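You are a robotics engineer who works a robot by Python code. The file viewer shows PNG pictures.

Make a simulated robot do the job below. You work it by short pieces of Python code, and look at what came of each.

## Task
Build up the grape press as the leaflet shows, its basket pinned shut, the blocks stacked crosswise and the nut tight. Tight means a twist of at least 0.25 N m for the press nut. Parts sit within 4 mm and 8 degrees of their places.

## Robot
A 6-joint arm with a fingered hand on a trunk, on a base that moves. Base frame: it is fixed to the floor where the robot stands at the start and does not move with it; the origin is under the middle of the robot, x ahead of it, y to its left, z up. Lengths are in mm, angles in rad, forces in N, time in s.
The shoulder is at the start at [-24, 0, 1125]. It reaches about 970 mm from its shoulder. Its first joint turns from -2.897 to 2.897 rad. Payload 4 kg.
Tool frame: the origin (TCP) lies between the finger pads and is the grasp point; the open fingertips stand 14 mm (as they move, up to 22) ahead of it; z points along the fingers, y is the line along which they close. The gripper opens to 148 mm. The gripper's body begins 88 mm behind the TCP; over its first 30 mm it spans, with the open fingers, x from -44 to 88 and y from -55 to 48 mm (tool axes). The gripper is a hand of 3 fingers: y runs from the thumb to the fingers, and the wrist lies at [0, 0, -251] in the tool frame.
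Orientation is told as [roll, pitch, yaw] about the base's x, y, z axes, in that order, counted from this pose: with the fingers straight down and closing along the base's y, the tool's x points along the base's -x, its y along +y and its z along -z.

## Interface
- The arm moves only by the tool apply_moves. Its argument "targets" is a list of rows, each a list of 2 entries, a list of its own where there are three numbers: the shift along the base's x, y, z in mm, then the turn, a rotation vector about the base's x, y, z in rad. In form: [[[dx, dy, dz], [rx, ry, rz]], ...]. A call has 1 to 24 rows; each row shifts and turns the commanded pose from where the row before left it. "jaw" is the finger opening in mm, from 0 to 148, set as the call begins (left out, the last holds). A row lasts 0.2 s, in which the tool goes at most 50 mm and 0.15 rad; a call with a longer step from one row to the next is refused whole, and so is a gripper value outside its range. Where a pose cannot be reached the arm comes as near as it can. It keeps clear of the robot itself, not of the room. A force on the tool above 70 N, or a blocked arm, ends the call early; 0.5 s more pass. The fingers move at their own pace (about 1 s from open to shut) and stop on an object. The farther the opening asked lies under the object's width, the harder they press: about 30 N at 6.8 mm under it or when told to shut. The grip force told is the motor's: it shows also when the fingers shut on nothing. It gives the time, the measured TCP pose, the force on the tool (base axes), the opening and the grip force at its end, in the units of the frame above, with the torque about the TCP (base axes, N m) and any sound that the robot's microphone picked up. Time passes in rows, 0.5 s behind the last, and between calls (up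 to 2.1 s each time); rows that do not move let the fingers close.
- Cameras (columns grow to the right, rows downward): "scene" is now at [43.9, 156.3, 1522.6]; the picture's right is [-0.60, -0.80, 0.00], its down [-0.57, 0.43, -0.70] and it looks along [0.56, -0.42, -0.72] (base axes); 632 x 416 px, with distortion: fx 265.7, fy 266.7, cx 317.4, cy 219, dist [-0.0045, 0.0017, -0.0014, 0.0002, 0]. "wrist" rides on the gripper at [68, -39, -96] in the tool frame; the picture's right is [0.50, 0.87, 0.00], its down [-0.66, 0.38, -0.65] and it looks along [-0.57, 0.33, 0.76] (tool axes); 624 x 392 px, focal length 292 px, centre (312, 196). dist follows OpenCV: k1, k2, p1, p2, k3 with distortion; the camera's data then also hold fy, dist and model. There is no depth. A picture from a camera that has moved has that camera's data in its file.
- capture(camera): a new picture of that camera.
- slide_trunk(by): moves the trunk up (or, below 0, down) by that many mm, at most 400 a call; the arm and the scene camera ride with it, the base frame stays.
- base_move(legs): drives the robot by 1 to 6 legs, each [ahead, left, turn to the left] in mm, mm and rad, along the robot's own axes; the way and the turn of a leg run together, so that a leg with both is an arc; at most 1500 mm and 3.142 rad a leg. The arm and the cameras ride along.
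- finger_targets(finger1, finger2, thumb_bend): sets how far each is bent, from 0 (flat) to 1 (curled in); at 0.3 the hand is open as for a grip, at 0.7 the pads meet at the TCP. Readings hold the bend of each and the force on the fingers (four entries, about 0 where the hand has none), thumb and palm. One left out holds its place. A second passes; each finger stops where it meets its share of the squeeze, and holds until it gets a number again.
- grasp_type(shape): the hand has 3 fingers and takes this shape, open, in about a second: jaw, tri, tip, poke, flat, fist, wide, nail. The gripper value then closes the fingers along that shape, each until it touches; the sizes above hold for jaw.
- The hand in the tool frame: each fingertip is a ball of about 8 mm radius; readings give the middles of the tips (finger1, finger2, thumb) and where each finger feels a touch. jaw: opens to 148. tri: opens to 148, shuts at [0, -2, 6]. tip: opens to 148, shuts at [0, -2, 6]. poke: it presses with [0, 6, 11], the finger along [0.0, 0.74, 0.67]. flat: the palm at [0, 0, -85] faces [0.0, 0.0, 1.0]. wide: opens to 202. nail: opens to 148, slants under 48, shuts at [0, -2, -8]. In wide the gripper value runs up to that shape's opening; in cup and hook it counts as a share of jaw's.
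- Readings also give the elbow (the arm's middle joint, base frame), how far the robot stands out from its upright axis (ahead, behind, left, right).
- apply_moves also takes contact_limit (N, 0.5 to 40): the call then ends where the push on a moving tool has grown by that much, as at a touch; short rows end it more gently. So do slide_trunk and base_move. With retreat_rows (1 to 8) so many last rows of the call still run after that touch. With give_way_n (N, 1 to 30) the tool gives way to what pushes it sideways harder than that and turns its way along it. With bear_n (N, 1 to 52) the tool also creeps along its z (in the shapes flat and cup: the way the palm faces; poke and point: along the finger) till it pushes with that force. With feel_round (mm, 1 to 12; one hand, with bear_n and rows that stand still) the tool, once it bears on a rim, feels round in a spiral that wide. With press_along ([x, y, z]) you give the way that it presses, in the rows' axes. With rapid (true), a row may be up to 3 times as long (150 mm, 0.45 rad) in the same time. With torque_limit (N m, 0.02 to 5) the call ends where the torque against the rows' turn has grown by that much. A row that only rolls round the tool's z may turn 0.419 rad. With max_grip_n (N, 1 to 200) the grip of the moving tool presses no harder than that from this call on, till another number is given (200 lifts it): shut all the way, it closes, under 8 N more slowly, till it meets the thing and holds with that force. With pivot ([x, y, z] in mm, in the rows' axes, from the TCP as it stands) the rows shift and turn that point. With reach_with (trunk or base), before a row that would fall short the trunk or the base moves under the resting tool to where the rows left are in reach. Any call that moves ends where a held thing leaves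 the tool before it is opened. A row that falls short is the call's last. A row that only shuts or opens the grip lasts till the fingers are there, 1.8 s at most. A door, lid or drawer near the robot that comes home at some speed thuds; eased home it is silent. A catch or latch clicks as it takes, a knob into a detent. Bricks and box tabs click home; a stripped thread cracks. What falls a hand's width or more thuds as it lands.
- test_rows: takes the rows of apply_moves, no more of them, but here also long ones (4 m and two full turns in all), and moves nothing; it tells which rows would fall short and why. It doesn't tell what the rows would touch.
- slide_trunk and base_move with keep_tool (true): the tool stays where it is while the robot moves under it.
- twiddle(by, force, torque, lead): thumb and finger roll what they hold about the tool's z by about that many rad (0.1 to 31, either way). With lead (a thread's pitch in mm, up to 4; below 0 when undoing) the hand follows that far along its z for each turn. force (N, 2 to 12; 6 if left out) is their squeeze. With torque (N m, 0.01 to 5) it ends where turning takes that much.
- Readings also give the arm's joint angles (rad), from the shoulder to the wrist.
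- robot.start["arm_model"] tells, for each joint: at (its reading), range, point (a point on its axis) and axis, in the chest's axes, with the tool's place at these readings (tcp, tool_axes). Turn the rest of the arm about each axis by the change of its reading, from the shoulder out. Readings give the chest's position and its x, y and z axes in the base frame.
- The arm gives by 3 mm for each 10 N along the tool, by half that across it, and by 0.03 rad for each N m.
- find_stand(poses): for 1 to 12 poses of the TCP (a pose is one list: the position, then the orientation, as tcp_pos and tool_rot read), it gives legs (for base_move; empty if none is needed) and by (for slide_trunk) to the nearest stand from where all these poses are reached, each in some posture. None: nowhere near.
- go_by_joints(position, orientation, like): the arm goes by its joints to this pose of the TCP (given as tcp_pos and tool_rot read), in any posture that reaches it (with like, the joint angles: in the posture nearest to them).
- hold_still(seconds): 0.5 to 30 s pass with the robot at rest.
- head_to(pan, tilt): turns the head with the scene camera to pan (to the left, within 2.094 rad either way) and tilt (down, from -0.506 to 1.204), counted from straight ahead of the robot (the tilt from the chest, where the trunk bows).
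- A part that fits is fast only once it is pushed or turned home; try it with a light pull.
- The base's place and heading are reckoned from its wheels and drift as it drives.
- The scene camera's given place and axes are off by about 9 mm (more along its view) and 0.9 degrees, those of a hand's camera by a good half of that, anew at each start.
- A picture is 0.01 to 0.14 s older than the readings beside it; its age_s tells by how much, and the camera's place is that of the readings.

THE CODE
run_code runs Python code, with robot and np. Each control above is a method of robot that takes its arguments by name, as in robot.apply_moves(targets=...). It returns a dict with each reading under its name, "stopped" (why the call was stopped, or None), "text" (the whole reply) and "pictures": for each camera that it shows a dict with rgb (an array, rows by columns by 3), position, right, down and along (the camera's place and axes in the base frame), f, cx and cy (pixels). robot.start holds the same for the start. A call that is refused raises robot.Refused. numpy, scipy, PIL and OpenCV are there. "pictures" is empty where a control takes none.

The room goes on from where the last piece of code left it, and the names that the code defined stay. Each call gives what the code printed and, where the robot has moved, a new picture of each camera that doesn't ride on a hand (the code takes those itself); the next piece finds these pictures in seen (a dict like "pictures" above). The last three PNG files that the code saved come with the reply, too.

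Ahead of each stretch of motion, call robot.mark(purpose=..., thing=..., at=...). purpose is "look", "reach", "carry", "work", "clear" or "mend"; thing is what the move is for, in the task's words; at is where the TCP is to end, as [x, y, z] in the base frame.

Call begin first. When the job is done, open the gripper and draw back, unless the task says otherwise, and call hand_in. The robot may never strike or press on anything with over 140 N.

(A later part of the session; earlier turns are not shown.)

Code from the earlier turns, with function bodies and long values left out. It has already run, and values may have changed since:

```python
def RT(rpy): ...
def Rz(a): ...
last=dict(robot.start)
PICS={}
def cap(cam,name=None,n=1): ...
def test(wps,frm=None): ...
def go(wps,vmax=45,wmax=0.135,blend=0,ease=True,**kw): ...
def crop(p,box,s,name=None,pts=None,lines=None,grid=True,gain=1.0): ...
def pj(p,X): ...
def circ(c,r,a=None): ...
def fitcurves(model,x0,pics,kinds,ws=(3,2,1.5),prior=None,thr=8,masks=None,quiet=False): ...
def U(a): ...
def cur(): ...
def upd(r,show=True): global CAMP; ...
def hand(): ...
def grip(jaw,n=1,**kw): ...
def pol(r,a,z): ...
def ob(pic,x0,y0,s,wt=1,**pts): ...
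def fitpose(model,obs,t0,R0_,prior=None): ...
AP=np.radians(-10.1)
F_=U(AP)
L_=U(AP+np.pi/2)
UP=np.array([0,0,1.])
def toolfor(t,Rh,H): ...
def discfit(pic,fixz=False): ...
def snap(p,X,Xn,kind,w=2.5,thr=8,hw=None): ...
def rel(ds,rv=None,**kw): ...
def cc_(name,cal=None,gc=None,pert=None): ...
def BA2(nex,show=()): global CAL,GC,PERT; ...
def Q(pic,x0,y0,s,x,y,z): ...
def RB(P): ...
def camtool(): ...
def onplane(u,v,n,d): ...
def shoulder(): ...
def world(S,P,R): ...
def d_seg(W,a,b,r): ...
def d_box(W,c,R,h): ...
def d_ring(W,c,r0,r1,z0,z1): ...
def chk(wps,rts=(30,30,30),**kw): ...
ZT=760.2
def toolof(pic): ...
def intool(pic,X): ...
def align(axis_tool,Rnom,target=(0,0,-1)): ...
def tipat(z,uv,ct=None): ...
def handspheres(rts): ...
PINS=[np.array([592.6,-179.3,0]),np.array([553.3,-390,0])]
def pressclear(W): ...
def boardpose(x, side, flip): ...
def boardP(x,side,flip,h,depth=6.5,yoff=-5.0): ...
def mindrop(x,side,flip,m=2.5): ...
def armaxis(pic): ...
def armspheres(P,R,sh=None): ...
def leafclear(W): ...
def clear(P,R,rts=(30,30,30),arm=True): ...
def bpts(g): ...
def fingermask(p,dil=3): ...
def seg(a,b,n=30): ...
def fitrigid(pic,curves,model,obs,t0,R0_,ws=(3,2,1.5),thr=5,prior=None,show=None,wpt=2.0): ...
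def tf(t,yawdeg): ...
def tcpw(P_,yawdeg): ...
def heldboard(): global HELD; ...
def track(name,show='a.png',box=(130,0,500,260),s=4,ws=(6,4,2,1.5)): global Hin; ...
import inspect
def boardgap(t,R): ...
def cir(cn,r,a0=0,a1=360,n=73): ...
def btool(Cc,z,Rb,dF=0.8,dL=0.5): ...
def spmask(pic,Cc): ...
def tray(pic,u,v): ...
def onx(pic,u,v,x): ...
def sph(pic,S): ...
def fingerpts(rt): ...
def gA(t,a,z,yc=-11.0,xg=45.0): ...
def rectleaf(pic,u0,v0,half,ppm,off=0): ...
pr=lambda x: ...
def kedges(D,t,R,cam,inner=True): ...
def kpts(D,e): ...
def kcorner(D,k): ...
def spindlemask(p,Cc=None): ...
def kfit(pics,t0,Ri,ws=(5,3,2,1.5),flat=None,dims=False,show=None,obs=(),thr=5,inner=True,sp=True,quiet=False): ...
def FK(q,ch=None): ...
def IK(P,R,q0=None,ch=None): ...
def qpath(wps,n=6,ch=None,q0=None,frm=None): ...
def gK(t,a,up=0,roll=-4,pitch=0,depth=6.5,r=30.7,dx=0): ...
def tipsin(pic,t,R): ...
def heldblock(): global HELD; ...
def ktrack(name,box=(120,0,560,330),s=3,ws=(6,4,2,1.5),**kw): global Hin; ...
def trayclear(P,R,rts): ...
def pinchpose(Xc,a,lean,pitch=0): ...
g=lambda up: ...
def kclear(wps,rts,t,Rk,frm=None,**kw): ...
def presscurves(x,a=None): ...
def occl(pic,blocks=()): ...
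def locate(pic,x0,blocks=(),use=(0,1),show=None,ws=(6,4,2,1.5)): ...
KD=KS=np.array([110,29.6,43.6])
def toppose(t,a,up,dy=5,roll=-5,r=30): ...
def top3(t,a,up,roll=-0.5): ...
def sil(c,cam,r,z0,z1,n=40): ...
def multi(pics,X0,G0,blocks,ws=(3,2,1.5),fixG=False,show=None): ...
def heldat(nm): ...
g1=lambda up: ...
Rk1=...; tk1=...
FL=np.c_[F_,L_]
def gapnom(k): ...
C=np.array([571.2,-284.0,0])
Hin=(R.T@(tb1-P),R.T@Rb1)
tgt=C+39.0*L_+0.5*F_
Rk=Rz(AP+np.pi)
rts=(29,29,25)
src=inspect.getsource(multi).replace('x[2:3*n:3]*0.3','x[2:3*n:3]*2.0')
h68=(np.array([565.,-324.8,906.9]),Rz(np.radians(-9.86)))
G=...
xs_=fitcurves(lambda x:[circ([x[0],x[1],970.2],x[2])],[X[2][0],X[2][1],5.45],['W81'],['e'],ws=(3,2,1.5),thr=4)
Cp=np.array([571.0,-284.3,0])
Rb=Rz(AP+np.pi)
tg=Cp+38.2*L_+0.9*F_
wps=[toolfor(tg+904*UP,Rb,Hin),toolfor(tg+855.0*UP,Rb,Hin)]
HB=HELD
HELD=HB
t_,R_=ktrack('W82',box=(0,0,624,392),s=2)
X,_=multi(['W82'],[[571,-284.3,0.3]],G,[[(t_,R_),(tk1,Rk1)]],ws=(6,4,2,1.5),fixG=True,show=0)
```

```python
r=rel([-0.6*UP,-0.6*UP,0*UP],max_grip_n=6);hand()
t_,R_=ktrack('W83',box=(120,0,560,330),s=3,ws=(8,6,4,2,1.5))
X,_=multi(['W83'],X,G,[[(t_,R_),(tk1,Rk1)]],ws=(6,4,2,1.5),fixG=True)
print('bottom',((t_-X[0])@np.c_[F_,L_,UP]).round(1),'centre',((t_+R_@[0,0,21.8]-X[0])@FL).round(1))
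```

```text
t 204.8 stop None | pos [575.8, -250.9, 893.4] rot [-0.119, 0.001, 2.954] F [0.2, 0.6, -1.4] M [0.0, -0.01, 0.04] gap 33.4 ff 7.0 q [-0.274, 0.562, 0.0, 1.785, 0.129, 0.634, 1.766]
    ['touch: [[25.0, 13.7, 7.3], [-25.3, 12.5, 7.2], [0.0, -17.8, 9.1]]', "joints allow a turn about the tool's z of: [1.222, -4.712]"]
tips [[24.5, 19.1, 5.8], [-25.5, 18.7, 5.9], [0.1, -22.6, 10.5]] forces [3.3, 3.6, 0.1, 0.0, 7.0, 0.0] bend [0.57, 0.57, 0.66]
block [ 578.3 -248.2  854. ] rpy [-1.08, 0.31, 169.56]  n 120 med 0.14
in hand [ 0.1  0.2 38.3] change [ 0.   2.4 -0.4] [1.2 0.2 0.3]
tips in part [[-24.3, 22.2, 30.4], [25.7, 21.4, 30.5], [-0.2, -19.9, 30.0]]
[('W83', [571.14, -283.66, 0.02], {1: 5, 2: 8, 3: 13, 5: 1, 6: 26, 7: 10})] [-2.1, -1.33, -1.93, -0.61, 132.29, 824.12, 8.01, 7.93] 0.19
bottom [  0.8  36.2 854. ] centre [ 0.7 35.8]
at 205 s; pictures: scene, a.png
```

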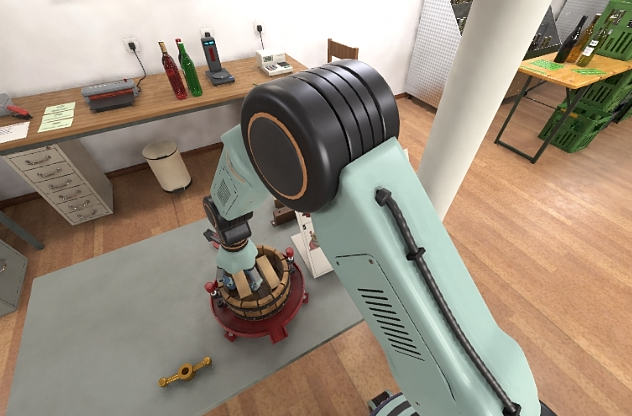

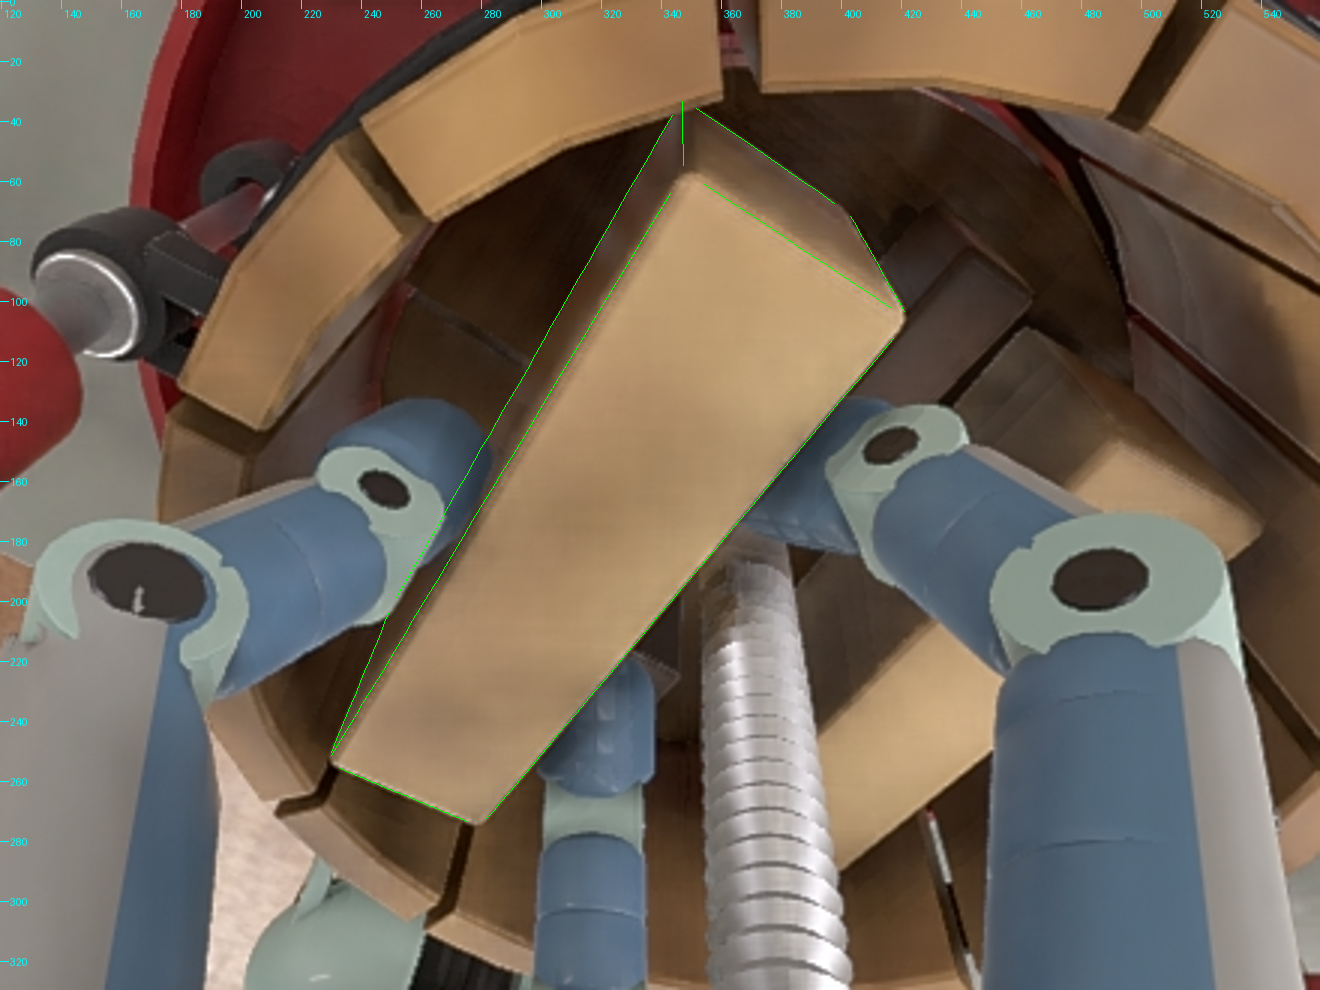

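```python
Cp=np.r_[X[0][:2],0]
w=toolfor(Cp+38.9*L_+0.8*F_+854*UP,Rz(AP+np.pi),Hin)
r=go([w],vmax=2,wmax=0.02,contact_limit=2.5,ease=False);hand()
t_,R_=ktrack('W84',box=(120,0,560,330),s=3)
X,_=multi(['W84'],X,G,[[(t_,R_),(tk1,Rk1)]],ws=(6,4,2,1.5),fixG=True)
e=(t_+R_@[0,0,21.8]-X[0])@FL;print('centre',e.round(1))
if abs(e[0]-0.6)<1.3 and 37.8<e[1]<40:
    robot.mark(purpose='clear',thing='second block',at=[float(v) for v in cur()[0]+[0,0,110]])
    r=upd(robot.finger_targets(finger1=0.52,finger2=0.52,thumb_bend=0.61));hand();HELD=None
    cap('wrist','W85',6)
    tk2,Rk2=kfit('W85',np.r_[t_[:2],834.0],Rz(AP+np.pi),ws=(8,6,4,2,1.5),flat=834.,thr=3,show=('b.png',(180,20,460,300),4))
    X,_=multi(['W85'],X,G,[[(tk2,Rk2),(tk1,Rk1)]],ws=(6,4,2,1.5),fixG=True,show=0)
    print(((tk2-X[0])@np.c_[F_,L_,UP]).round(1))
```

```text
t 205.7 stop None | pos [577.1, -247.2, 891.9] rot [-0.101, -0.01, 2.96] F [-1.0, -0.5, -1.3] M [0.0, 0.0, -0.03] gap 33.4 ff 7.1 q [-0.288, 0.572, 0.0, 1.766, 0.096, 0.656, 1.803]
    ['touch: [[25.2, 12.2, 7.6], [-24.9, 13.5, 7.0], [0.0, -17.5, 9.1]]', "joints allow a turn about the tool's z of: [1.222, -4.712]"]
tips [[24.5, 19.1, 5.8], [-25.5, 18.7, 5.9], [0.1, -22.6, 10.5]] forces [3.3, 3.6, 0.1, 0.1, 6.8, 0.1] bend [0.57, 0.57, 0.66]
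block [ 577.9 -245.5  853.3] rpy [0.0, -0.45, 170.15]  n 117 med 0.15
in hand [ 0.1  0.3 38.5] change [-0.1  0.1  0.2] [ 0.1 -0.2 -0.2]
tips in part [[-24.2, 22.2, 30.7], [25.8, 21.2, 30.7], [-0.2, -20.0, 30.1]]
[('W84', [570.66, -283.86, -0.17], {1: 8, 2: 9, 3: 14, 6: 24, 7: 11})] [-2.1, -1.33, -1.93, -0.61, 132.29, 824.12, 8.01, 7.93] 0.24
centre [ 0.5 39. ]
t 207.0 stop None | pos [576.8, -247.3, 892.0] rot [-0.101, -0.01, 2.958] F [0.5, -0.4, -1.2] M [-0.04, -0.03, -0.02] gap 41.6 ff 0.0 q [-0.288, 0.572, 0.0, 1.766, 0.098, 0.656, 1.803]
    ['mean force: [-0.08, 0.04, -0.31]']
tips [[34.7, 20.4, 6.0], [-35.2, 20.0, 6.3], [-0.1, -25.1, 6.0]] forces [0.1, 0.0, 0.0, 0.1, 0.0, 0.1] bend [0.53, 0.52, 0.6]
block [ 577.  -243.8  833.6] rpy [-0.0, 0.0, 170.4]  n 124 med 0.12
[('W85', [570.63, -283.81, -0.19], {1: 8, 2: 10, 3: 14, 4: 14, 5: 9, 6: 22, 7: 11})] [-2.1, -1.33, -1.93, -0.61, 132.29, 824.12, 8.01, 7.93] 0.17
[ -0.8  40.5 833.7]
at 207 s; pictures: scene, b.png, a.png
```

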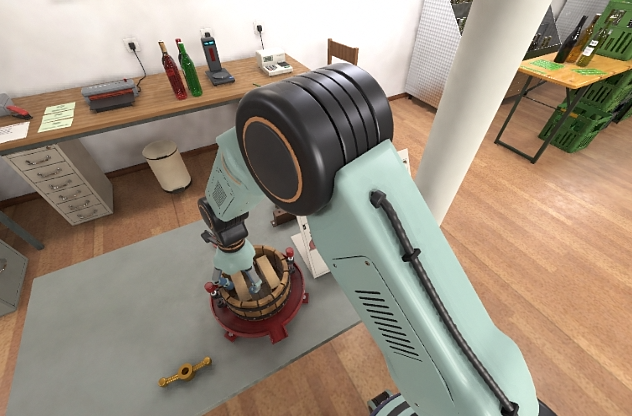

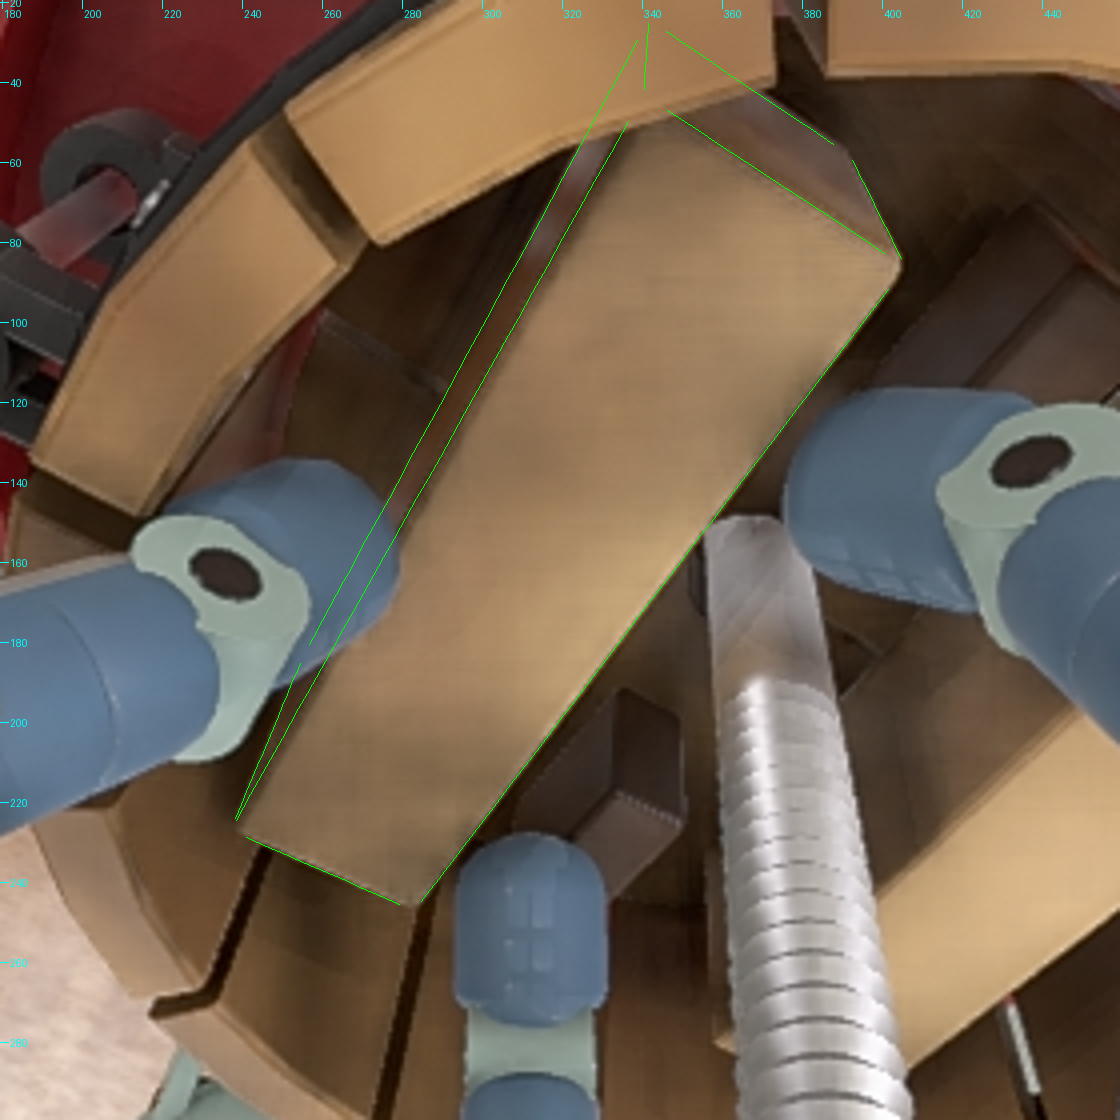

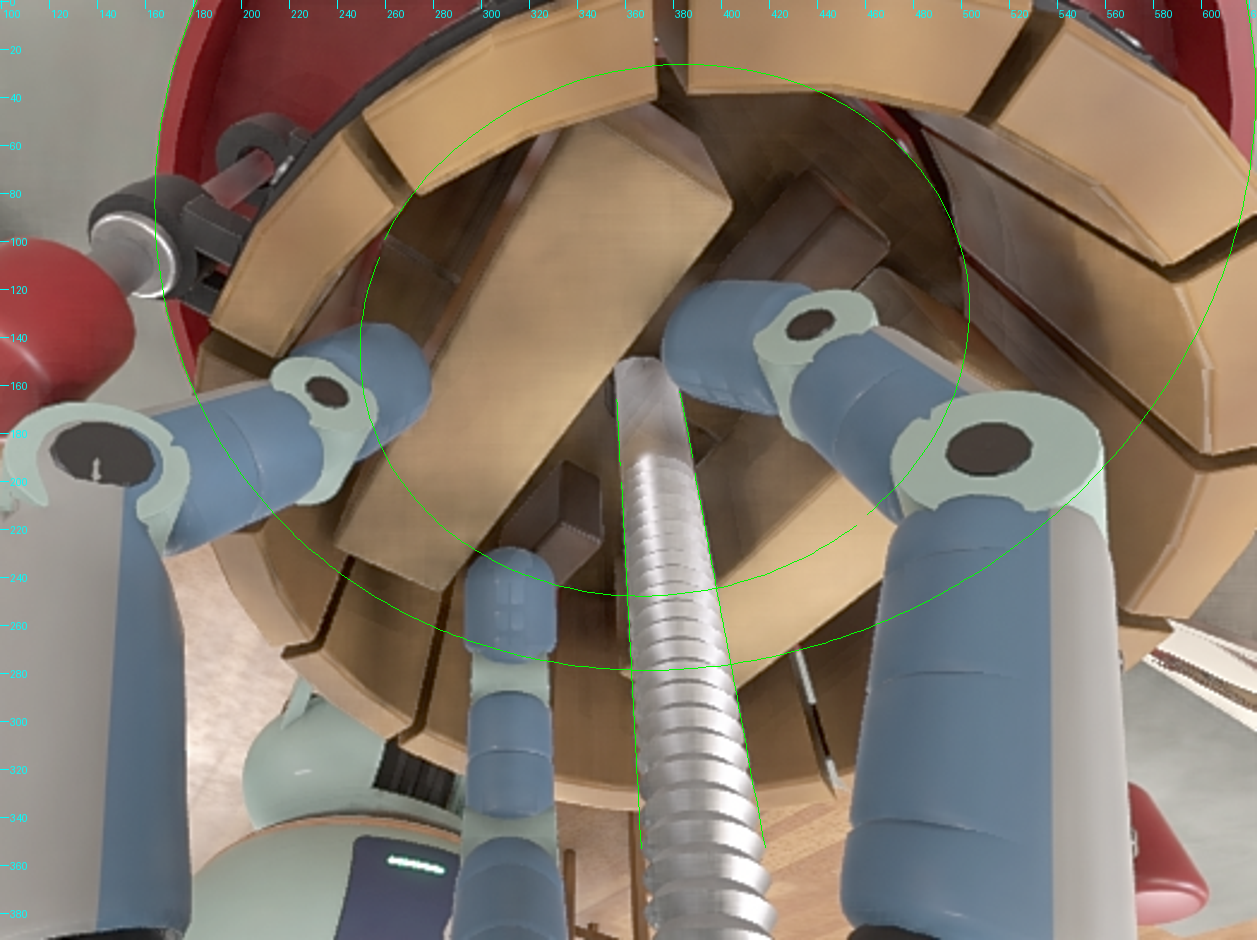

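```python
tb3,Rb3=kfit('W40',np.array([857.7,-581.2,ZT]),Rz(np.radians(62.3)),ws=(6,4,2,1.5),flat=ZT,sp=False)
tb4,Rb4=kfit('W40',np.array([756,-903,ZT]),Rz(np.radians(-2.7)),ws=(6,4,2,1.5),flat=ZT,sp=False)
for k,(u,v) in dict(a=(168,345),b=(168,388),c=(314,424),d=(333,378)).items(): print(k,Q('W77',0,0,2,u,v,810).round(1))
for k,(u,v) in dict(a=(0,236),b=(191,325),c=(191,363),d=(0,280)).items(): print('49',k,Q('W49',0,0,2,u,v,810).round(1))
ch=np.array(last['chest position'])+np.array([118.5,-159.5,0])
ab3=np.arctan2(Rb3[1,0],Rb3[0,0])-np.pi;ab4=np.arctan2(Rb4[1,0],Rb4[0,0])
g3=lambda up:gK(np.r_[tb3[:2],ZT],ab3,up,roll=-4,pitch=0,depth=12,r=27.5)
g4=lambda up,p=-4:gK(np.r_[tb4[:2],ZT],ab4,up,roll=-4,pitch=p,depth=12,r=27.5)
sh=shoulder();sh4=(sh[0]+[118.5,-159.5,0],sh[1])
for nm,w in (('b3',g3(0)),('b3hi',g3(280)),('b4',g4(0)),('b4 p0',g4(0,0)),('b4hi',g4(200)),('b4hi',g4(300))):
    A,D=armspheres(*w,sh4);W=np.vstack([A,world(handspheres((43,43,43)),*w)]);q,e=IK(*w,q0=[0.3,1,0,0.7,0,1.2,-1],ch=ch);print(nm,round(D),round(leafclear(W)),q.round(2).tolist(),round(e,1))
```

```text
block [ 857.7 -580.   758.9] rpy [0.0, 0.0, 62.1]  n 168 med 0.17
block [ 756.7 -904.1  757.8] rpy [-0.0, 0.0, -2.97]  n 148 med 0.20
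a [ 763.5 -565.6  810. ]
b [ 801.8 -573.4  810. ]
c [ 809.6 -482.8  810. ]
d [ 763.  -468.2  810. ]
49 a [ 759.3 -560.2  810. ]
49 b [ 786.7 -480.5  810. ]
49 c [ 814.8 -484.3  810. ]
49 d [ 786.9 -568.5  810. ]
b3 706 45 [-0.02, 1.24, 0.0, 0.65, 0.02, 1.19, 0.34] 0.0
b3hi 730 164 [-0.03, 1.06, 0.0, 0.21, 0.02, 1.8, 0.36] 4.9
b4 682 40 [0.44, 1.14, 0.0, 0.89, 0.04, 0.89, -2.14] 0.0
b4 p0 698 37 [0.43, 1.2, 0.0, 0.75, -0.01, 1.03, -2.1] 0.0
b4hi 689 99 [0.46, 0.87, 0.0, 0.84, 0.04, 1.21, -2.14] 0.0
b4hi 713 134 [0.47, 0.87, 0.0, 0.56, 0.04, 1.5, -2.14] 0.0
at 207 s; pictures: none, as the robot has not moved
```

```python
HELD=None;P,R=cur()
w=[(P+[0,-1.5,30],R),(P+[0,-3,108],R),(np.array([620,-275,1025.]),RT([-0.07,0,np.radians(-170)]))]
chk(w,(40,40,25),blend=8)
robot.mark(purpose='reach',thing='third block',at=[float(v) for v in g3(0)[0]])
r=go(w,vmax=36,blend=8,max_grip_n=22)
r=upd(robot.base_move(legs=[[142,-138,0]],keep_tool=True));print(last['robot x, y, heading'],last['chest position'],last['stands out'])
cap('wrist','W86',6);cap('scene','S33',4);crop(PICS['W86'],(0,0,624,392),2,'a.png')
```

```text
{'leaf': 161, 'spindle': 17, 'basket': 8, 'pins': 13, 'table': 129, 'reach': 516} max reach 581
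t 209.1 stop None | pos [620.3, -272.8, 1025.0] rot [-0.074, 0.003, -2.97] F [0.0, 0.3, -0.5] M [0.0, -0.01, 0.01] gap 42.6 ff 0.1 q [-0.25, 0.469, 0.0, 1.491, 0.049, 1.058, 1.463]
    ["joints allow a turn about the tool's z of: [1.396, -4.363]"]
t 213.7 stop None | pos [621.6, -275.7, 1026.1] rot [-0.074, 0.004, -2.961] F [0.0, -0.4, 1.2] M [0.01, 0.0, 0.0] gap 42.6 ff 0.0 q [-0.62, 0.307, 0.0, 1.798, -0.009, 0.904, 1.852]
[209.0, -500.7, -0.158] [154.0, -492.8, 1129.8] [453.0, 278.0, 365.0, 260.0]
at 214 s; pictures: scene, a.png
```

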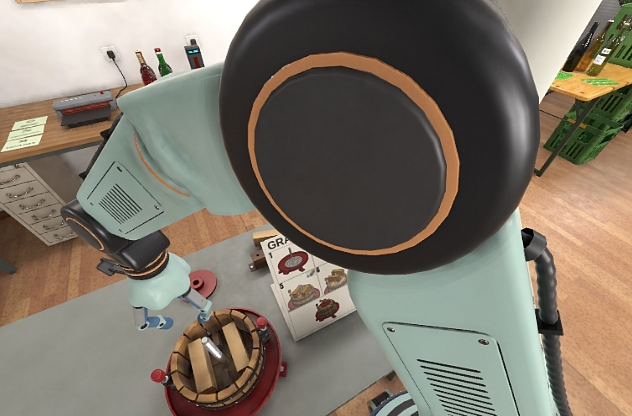

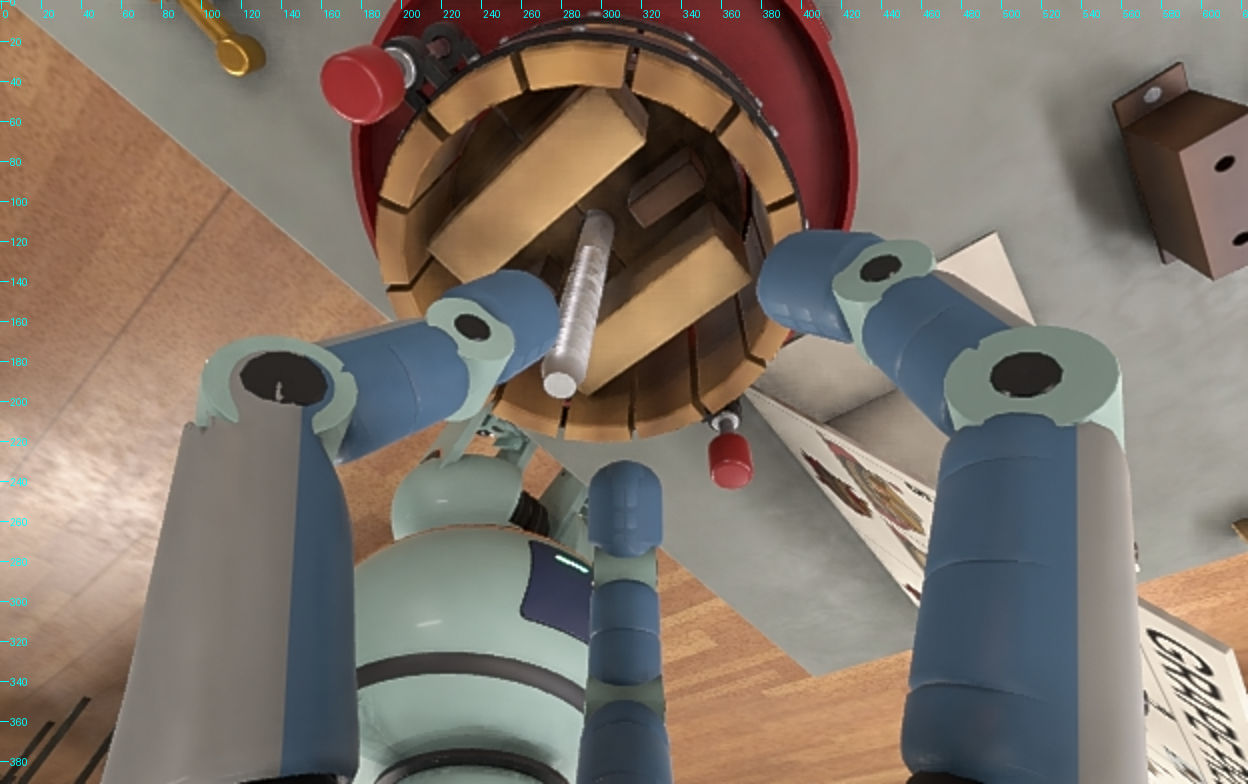

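```python
p0=Q('W86',0,0,2,559,384,970.2);xs_=fitcurves(lambda x:[circ([x[0],x[1],970.2],x[2])],[p0[0],p0[1],5.45],['W86'],['e'],ws=(3,2,1.5),thr=4);Cn=np.r_[xs_[:2],0]
print('drift',Cn-C)
for p in PINS: print(p,end=' ')
pl,pr=Q('W86',0,0,2,354,90,925),Q('W86',0,0,2,732,474,925);print(pl,pr,np.degrees(np.arctan2(*(pl-pr)[1::-1]))-90)
k1=kfit('W86',Cn+1*F_-39.6*L_+833.7*UP,Rz(AP+0.035),ws=(4,3,2,1.5),flat=833.7,thr=3,show=('a.png',(200,20,400,220),5));k2=kfit('W86',Cn-0.8*F_+40.5*L_+833.7*UP,Rz(AP+0.008),ws=(4,3,2,1.5),flat=833.7,thr=3,show=('b.png',(200,20,400,220),5))
print(((k1[0]-Cn)@FL).round(1),((k2[0]-Cn)@FL).round(1))
w=[(np.array([760,-390,1010.]),RT([-0.07,0,np.radians(-140)])),(g3(110)[0]+[-15,40,0],g3(0)[1]),g3(50)]
chk(w,(43,43,43),blend=14);print(test(w))
```

```text
fit [572.94, -283.71, 5.59] n 121 med 0.10
drift [1.7 0.3 0. ]
[ 592.6 -179.3    0. ] [ 553.3 -390.     0. ] [ 591.7 -178.2  925. ] [ 554.6 -393.6  925. ] -9.786705163943594
block [ 565.8 -323.8  833.2] rpy [-0.0, -0.0, -7.57]  n 130 med 0.11
block [ 579.7 -243.7  833.4] rpy [0.0, -0.0, -8.31]  n 137 med 0.23
[  0.  -40.7] [-0.4 40.6]
{'leaf': 59, 'spindle': 52, 'basket': 103, 'pins': 107, 'table': 70, 'reach': 516} max reach 701
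every row is in reach
at 214 s; pictures: scene, a.png, b.png
```

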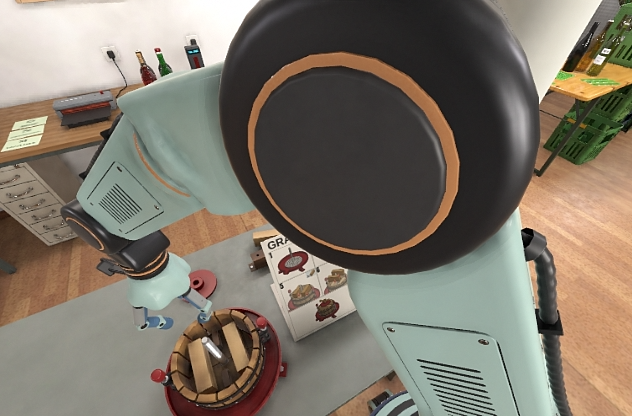

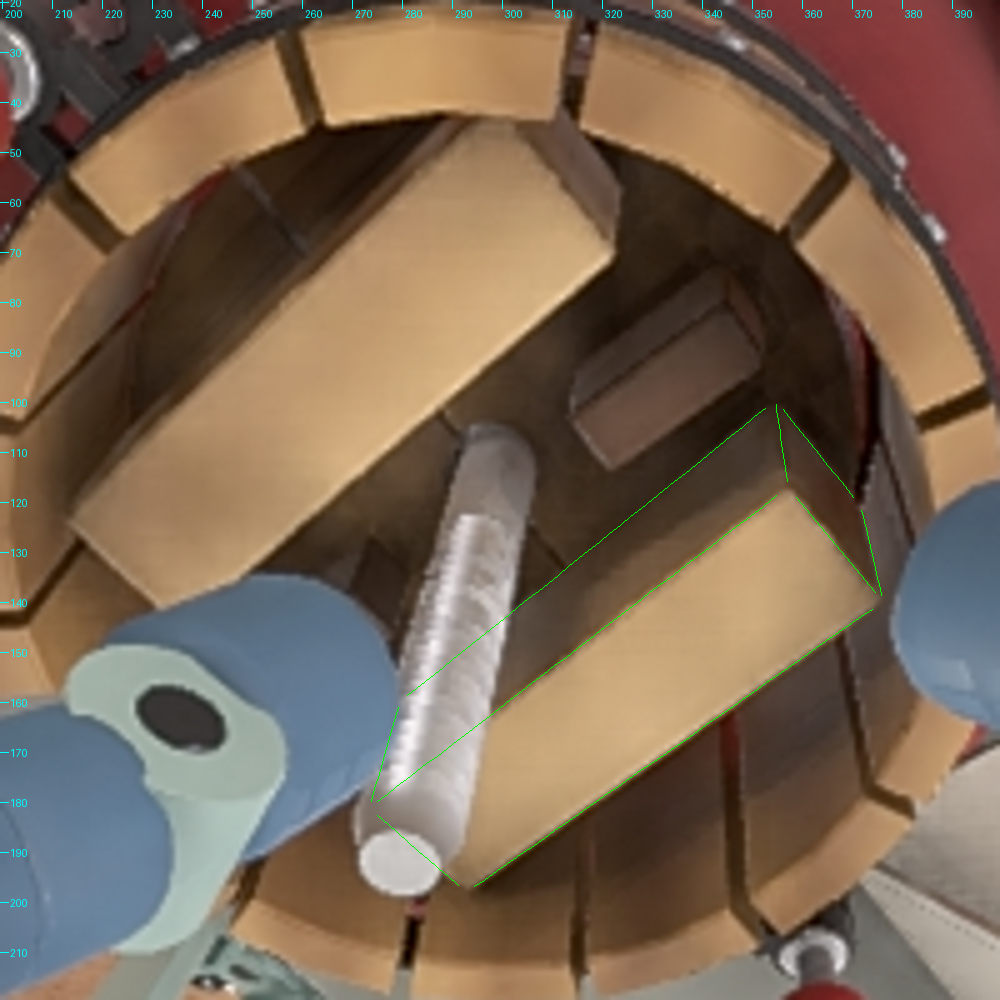

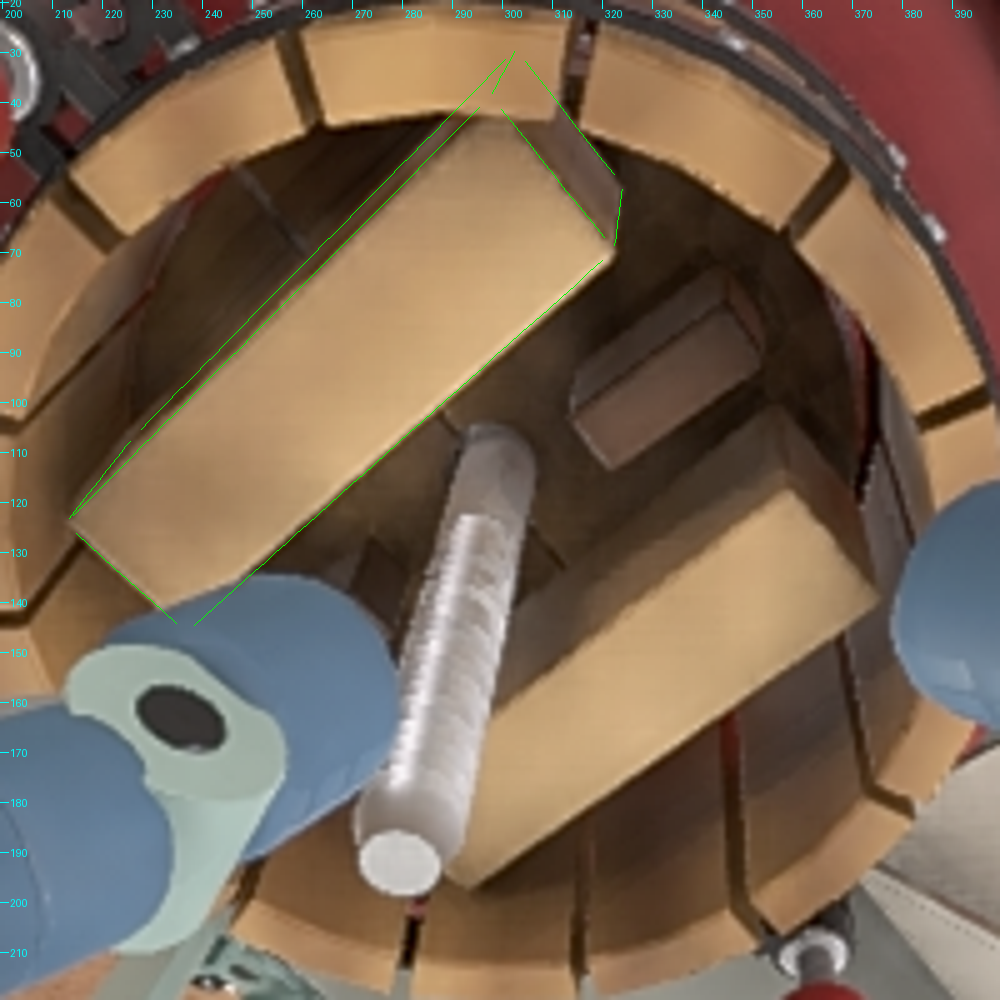

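```python
C=np.array([572.6,-283.9,0]);AP=np.radians(-9.7);F_=np.array([np.cos(AP),np.sin(AP),0]);L_=np.array([-np.sin(AP),np.cos(AP),0]);FL=np.c_[F_,L_];CB=C+1.0*F_-1.0*L_
r=go(w,vmax=42,blend=14,jaw=70);hand()
cap('wrist','W87',5)
tb3,Rb3=kfit('W87',np.r_[tb3[:2],ZT]+[2,2,0],Rz(ab3),ws=(10,8,5,3,2,1.5),flat=ZT,show=('a.png',(0,0,624,392),2),sp=False);tipsin('W87',tb3,Rb3)
```

```text
t 216.8 stop None | pos [861.3, -582.4, 844.0] rot [-0.068, -0.002, -2.06] F [0.3, -0.5, -0.3] M [0.01, 0.0, -0.02] gap 70.0 ff 0.0 q [-0.024, 1.127, 0.0, 0.738, 0.021, 1.208, 0.347]
    ["joints allow a turn about the tool's z of: [2.618, -3.316]"]
tips [[37.2, 21.6, 5.8], [-36.4, 22.3, 5.8], [0.0, -42.4, 6.4]] forces [0.1, 0.0, 0.0, 0.0, 0.1, 0.0] bend [0.51, 0.51, 0.51]
block [ 859.1 -578.9  760.5] rpy [-0.0, 0.0, -117.64]  n 169 med 0.20
tips in part [[-35.1, 25.7, 78.8], [38.5, 25.9, 78.6], [1.7, -38.5, 82.4]]
at 217 s; pictures: scene, a.png
```

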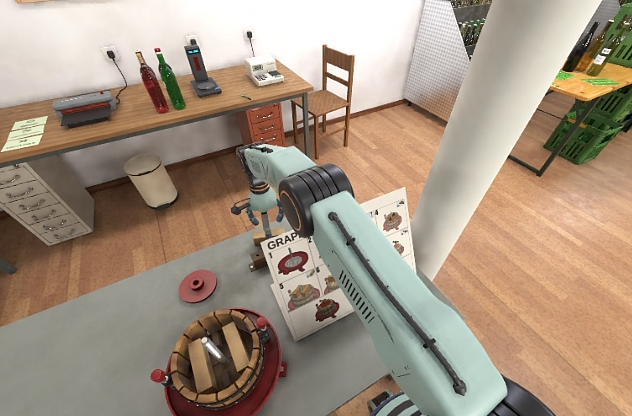

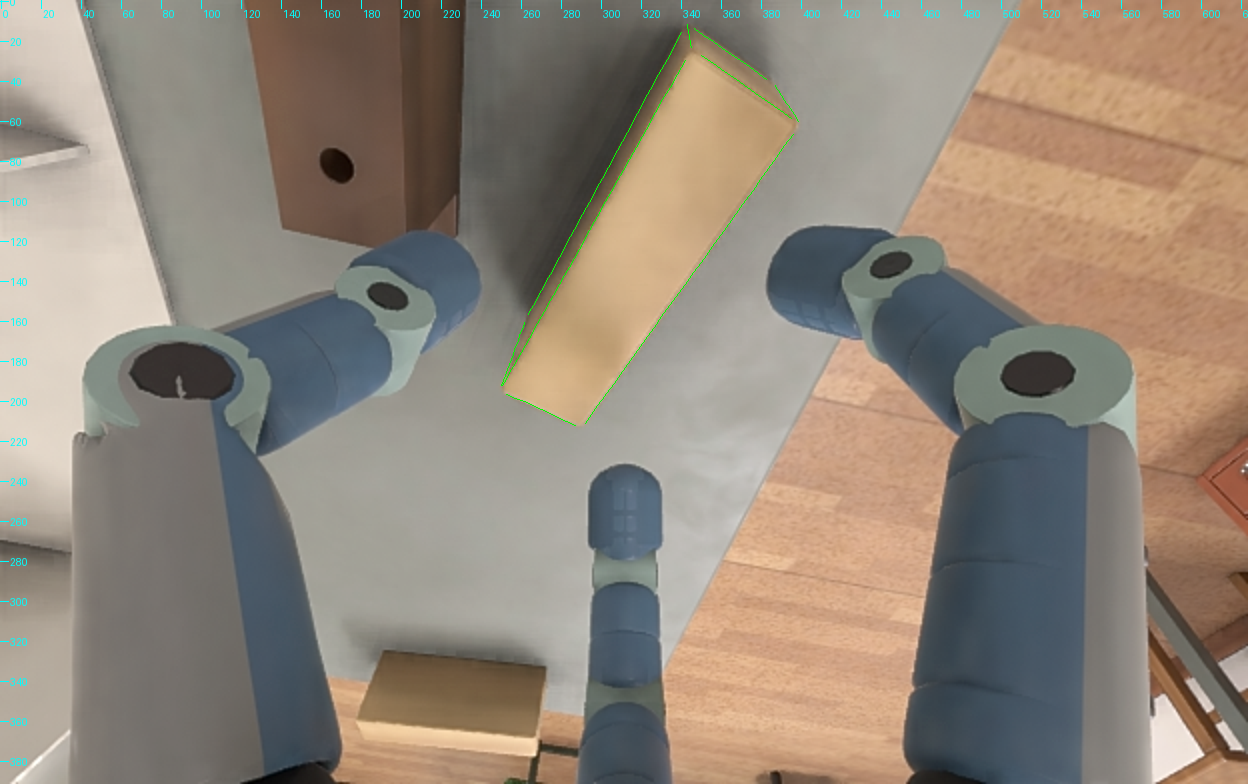

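```python
ab3=np.arctan2(Rb3[1,0],Rb3[0,0])
hp=np.array([Q('W87',0,0,2,u,v,811) for u,v in ((282,229),(406,252),(400,0))]);print(hp.round(1),((hp-tb3)@Rb3).round(1))
tb4,Rb4=kfit('W87',np.r_[tb4[:2],ZT],Rz(ab4),ws=(6,4,2,1.5),flat=ZT,sp=False)
if ((hp-tb3)@Rb3)[1,1]<-60:
    r=go([g3(0)],vmax=20)
    r=upd(robot.finger_targets(finger1=0.59,finger2=0.59,thumb_bend=0.76));hand()
    cap('wrist','W88',5)
    tb3,Rb3=kfit('W88',tb3,Rb3,ws=(8,5,3,2,1.5),sp=False,show=('a.png',(120,0,560,330),3));tipsin('W88',tb3,Rb3);P,R=toolof('W88');Hin=(R.T@(tb3-P),R.T@Rb3)
    tgt=C-39.4*F_;Rk=Rz(AP-np.pi/2)
    if last['finger forces'][4]>5:
        robot.mark(purpose='carry',thing='third block',at=[float(v) for v in toolfor(tgt+877*UP,Rk,Hin)[0]])
        r=rel([4*UP,8*UP,4*UP]);hand()
        t_,R_=ktrack('W89',sp=False)
```

```text
[[ 771.5 -566.6  811. ]
 [ 802.6 -570.9  811. ]
 [ 812.4 -516.3  811. ]] [[ 29.8 -83.3  50.5]
 [ 19.2 -53.7  50.5]
 [-33.7 -70.4  50.5]]
block [ 760.3 -901.2  761.1] rpy [-0.0, -0.0, -3.02]  n 171 med 0.18
at 217 s; pictures: none, as the robot has not moved
```

```python
g3=lambda up:gK(np.r_[tb3[:2],ZT],ab3,up,roll=-4,pitch=0,depth=12,r=29.3)
r=go([g3(0)],vmax=16,jaw=62);hand()
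r=upd(robot.finger_targets(finger1=0.595,finger2=0.595,thumb_bend=0.76));hand()
cap('wrist','W88',5)
tb3,Rb3=kfit('W88',tb3,Rb3,ws=(8,5,3,2,1.5),sp=False,show=('a.png',(120,0,560,330),3));tipsin('W88',tb3,Rb3);P,R=toolof('W88');Hin=(R.T@(tb3-P),R.T@Rb3)
tgt=C-39.4*F_;Rk=Rz(AP-np.pi/2)
if last['finger forces'][4]>5:
    robot.mark(purpose='carry',thing='third block',at=[float(v) for v in toolfor(tgt+877*UP,Rk,Hin)[0]])
    r=rel([4*UP,8*UP,4*UP]);hand()
    t_,R_=ktrack('W89',sp=False)
```

```text
t 218.2 stop None | pos [864.0, -581.5, 794.9] rot [-0.068, 0.0, -2.049] F [-0.6, 0.2, -0.4] M [-0.02, 0.03, 0.03] gap 61.4 ff 0.0 q [-0.026, 1.237, 0.0, 0.654, 0.019, 1.182, 0.34]
    ["joints allow a turn about the tool's z of: [2.618, -3.316]"]
tips [[34.2, 18.9, 5.7], [-33.4, 19.1, 6.3], [0.5, -39.7, 6.0]] forces [0.1, 0.0, 0.1, 0.0, 0.0, 0.0] bend [0.53, 0.53, 0.53]
t 219.4 stop None | pos [863.9, -583.2, 796.7] rot [-0.068, 0.0, -2.05] F [-0.9, -0.2, 2.2] M [0.02, 0.07, -0.05] gap 32.7 ff 19.1 q [-0.026, 1.236, 0.0, 0.654, 0.019, 1.183, 0.342]
    ['mean force: [-0.27, 0.08, 0.91]', 'touch: [[25.1, 12.5, 7.0], [-24.5, 12.0, 7.1], [-0.7, -17.8, 8.8]]']
tips [[24.2, 17.2, 6.2], [-25.2, 17.5, 6.6], [0.0, -23.2, 9.2]] forces [9.2, 9.3, 0.0, 0.0, 18.1, 0.0] bend [0.58, 0.58, 0.65]
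block [ 861.3 -581.3  758.6] rpy [0.16, 0.27, -117.95]  n 126 med 0.17
tips in part [[-24.8, 20.3, 29.1], [24.6, 20.9, 28.9], [-0.3, -20.1, 29.1]]
t 220.3 stop None | pos [862.7, -581.3, 811.8] rot [-0.066, -0.002, -2.051] F [0.4, 0.0, -0.7] M [0.01, -0.01, 0.02] gap 32.3 ff 18.2 q [-0.026, 1.204, 0.0, 0.677, 0.019, 1.19, 0.34]
    ['touch: [[24.7, 10.9, 7.3], [-25.9, 11.0, 8.3], [0.0, -18.4, 8.6]]', "joints allow a turn about the tool's z of: [2.618, -3.316]"]
tips [[24.2, 17.2, 6.2], [-24.8, 16.3, 5.8], [0.1, -24.4, 10.0]] forces [9.0, 9.2, 0.0, 0.0, 18.3, 0.0] bend [0.58, 0.58, 0.65]
block [ 860.4 -581.4  773.7] rpy [2.33, 0.22, -117.95]  n 135 med 0.19
in hand [-0.4 -1.2 37.2] change [-0.1 -0.1  0.4] [-2.1  0.1  0.2]
tips in part [[-25.0, 21.4, 28.7], [24.0, 21.0, 29.5], [-0.5, -20.2, 29.6]]
at 220 s; pictures: scene, a.png
```

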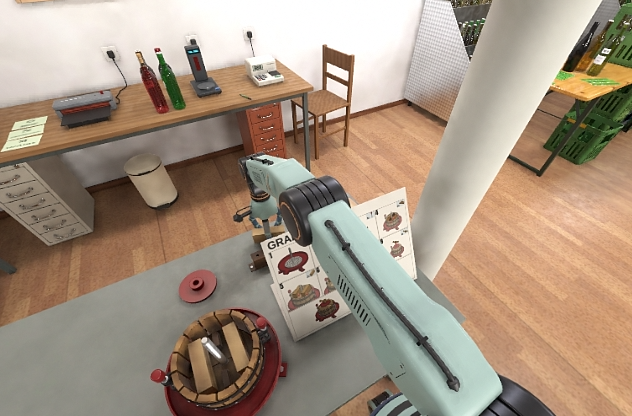

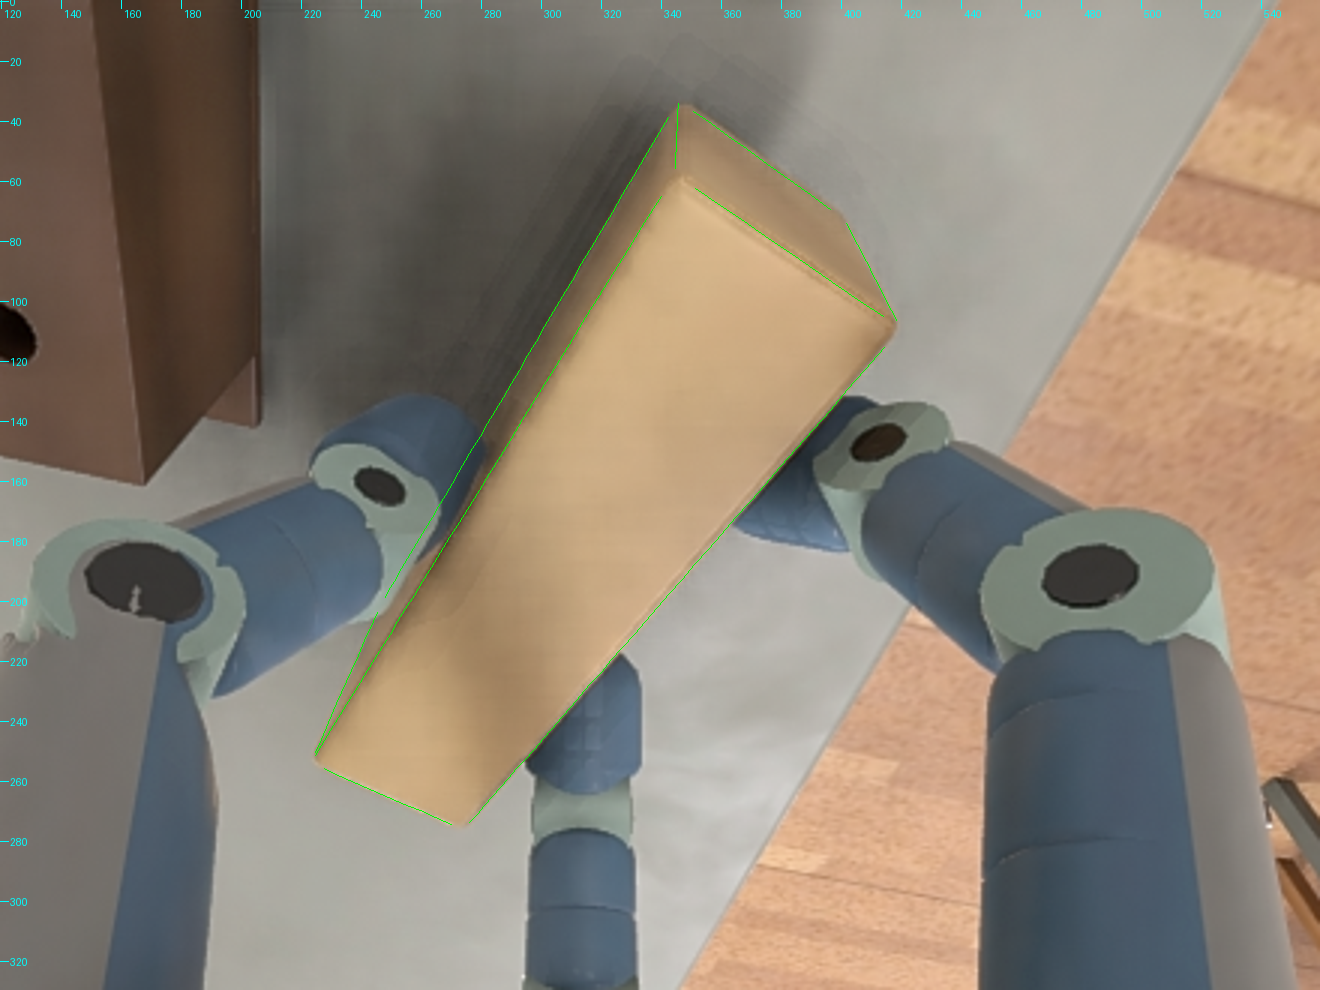

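```python
heldblock();rts=(29,29,25)
wps=[toolfor(np.array([858,-570,830.]),Rz(ab3),Hin),toolfor(np.array([815,-450,915.]),Rz(np.radians(-112)),Hin),toolfor(np.array([680,-320,1000.]),Rk,Hin),toolfor(tgt-6*F_+1002*UP,Rk,Hin),toolfor(tgt-1*F_+906*UP,Rk,Hin)]
chk(wps,rts,blend=14);qpath(wps)
r=go(wps,vmax=38,blend=14);hand()
t_,R_=ktrack('W90',box=(0,0,624,392),s=2)
c=cc_('W90');print(pj(c,C+970*UP))
```

```text
{'leaf': 59, 'spindle': 15, 'basket': 7, 'pins': 48, 'table': 26, 'reach': 444} max reach 708
[ 863. -572.  867.] [-0.04, 1.16, 0.0, 0.62, 0.03, 1.34, 0.35] 0.0
[ 820. -451.  952.] [-0.22, 0.85, 0.0, 1.01, 0.01, 1.26, 0.43] 0.0
[ 685. -320. 1037.] [-0.5, 0.46, 0.0, 1.5, -0.02, 1.17, 0.51] 0.0
[ 533. -276. 1039.] [-0.72, 0.18, 0.0, 1.96, -0.03, 0.98, 0.74] 0.0
[ 538. -277.  943.] [-0.69, 0.36, 0.0, 2.03, -0.03, 0.74, 0.72] 0.0
t 224.7 stop None | pos [539.2, -274.7, 944.5] rot [-0.114, -0.003, -1.732] F [0.7, -0.5, -1.4] M [0.01, 0.02, 0.01] gap 31.9 ff 18.5 q [-0.693, 0.358, 0.0, 2.025, -0.021, 0.747, 0.714]
    ['touch: [[24.3, 10.4, 7.5], [-24.7, 10.0, 7.9], [-0.2, -19.0, 9.0]]', "joints allow a turn about the tool's z of: [2.269, -3.665]"]
tips [[24.0, 16.0, 6.2], [-24.8, 16.3, 5.8], [0.1, -24.4, 10.0]] forces [9.2, 9.1, 0.0, 0.0, 18.4, 0.0] bend [0.59, 0.58, 0.65]
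block [ 533.7 -276.4  907.7] rpy [-0.09, 0.68, -99.74]  n 129 med 0.21
in hand [ 0.2 -1.5 36.7] change [ 0.7 -0.4 -0.5] [-0.3  0.5 -0.1]
tips in part [[-24.4, 20.7, 28.0], [24.4, 21.5, 29.1], [-0.2, -19.7, 29.2]]
[[376.9 271.3]]
at 225 s; pictures: scene, a.png
```

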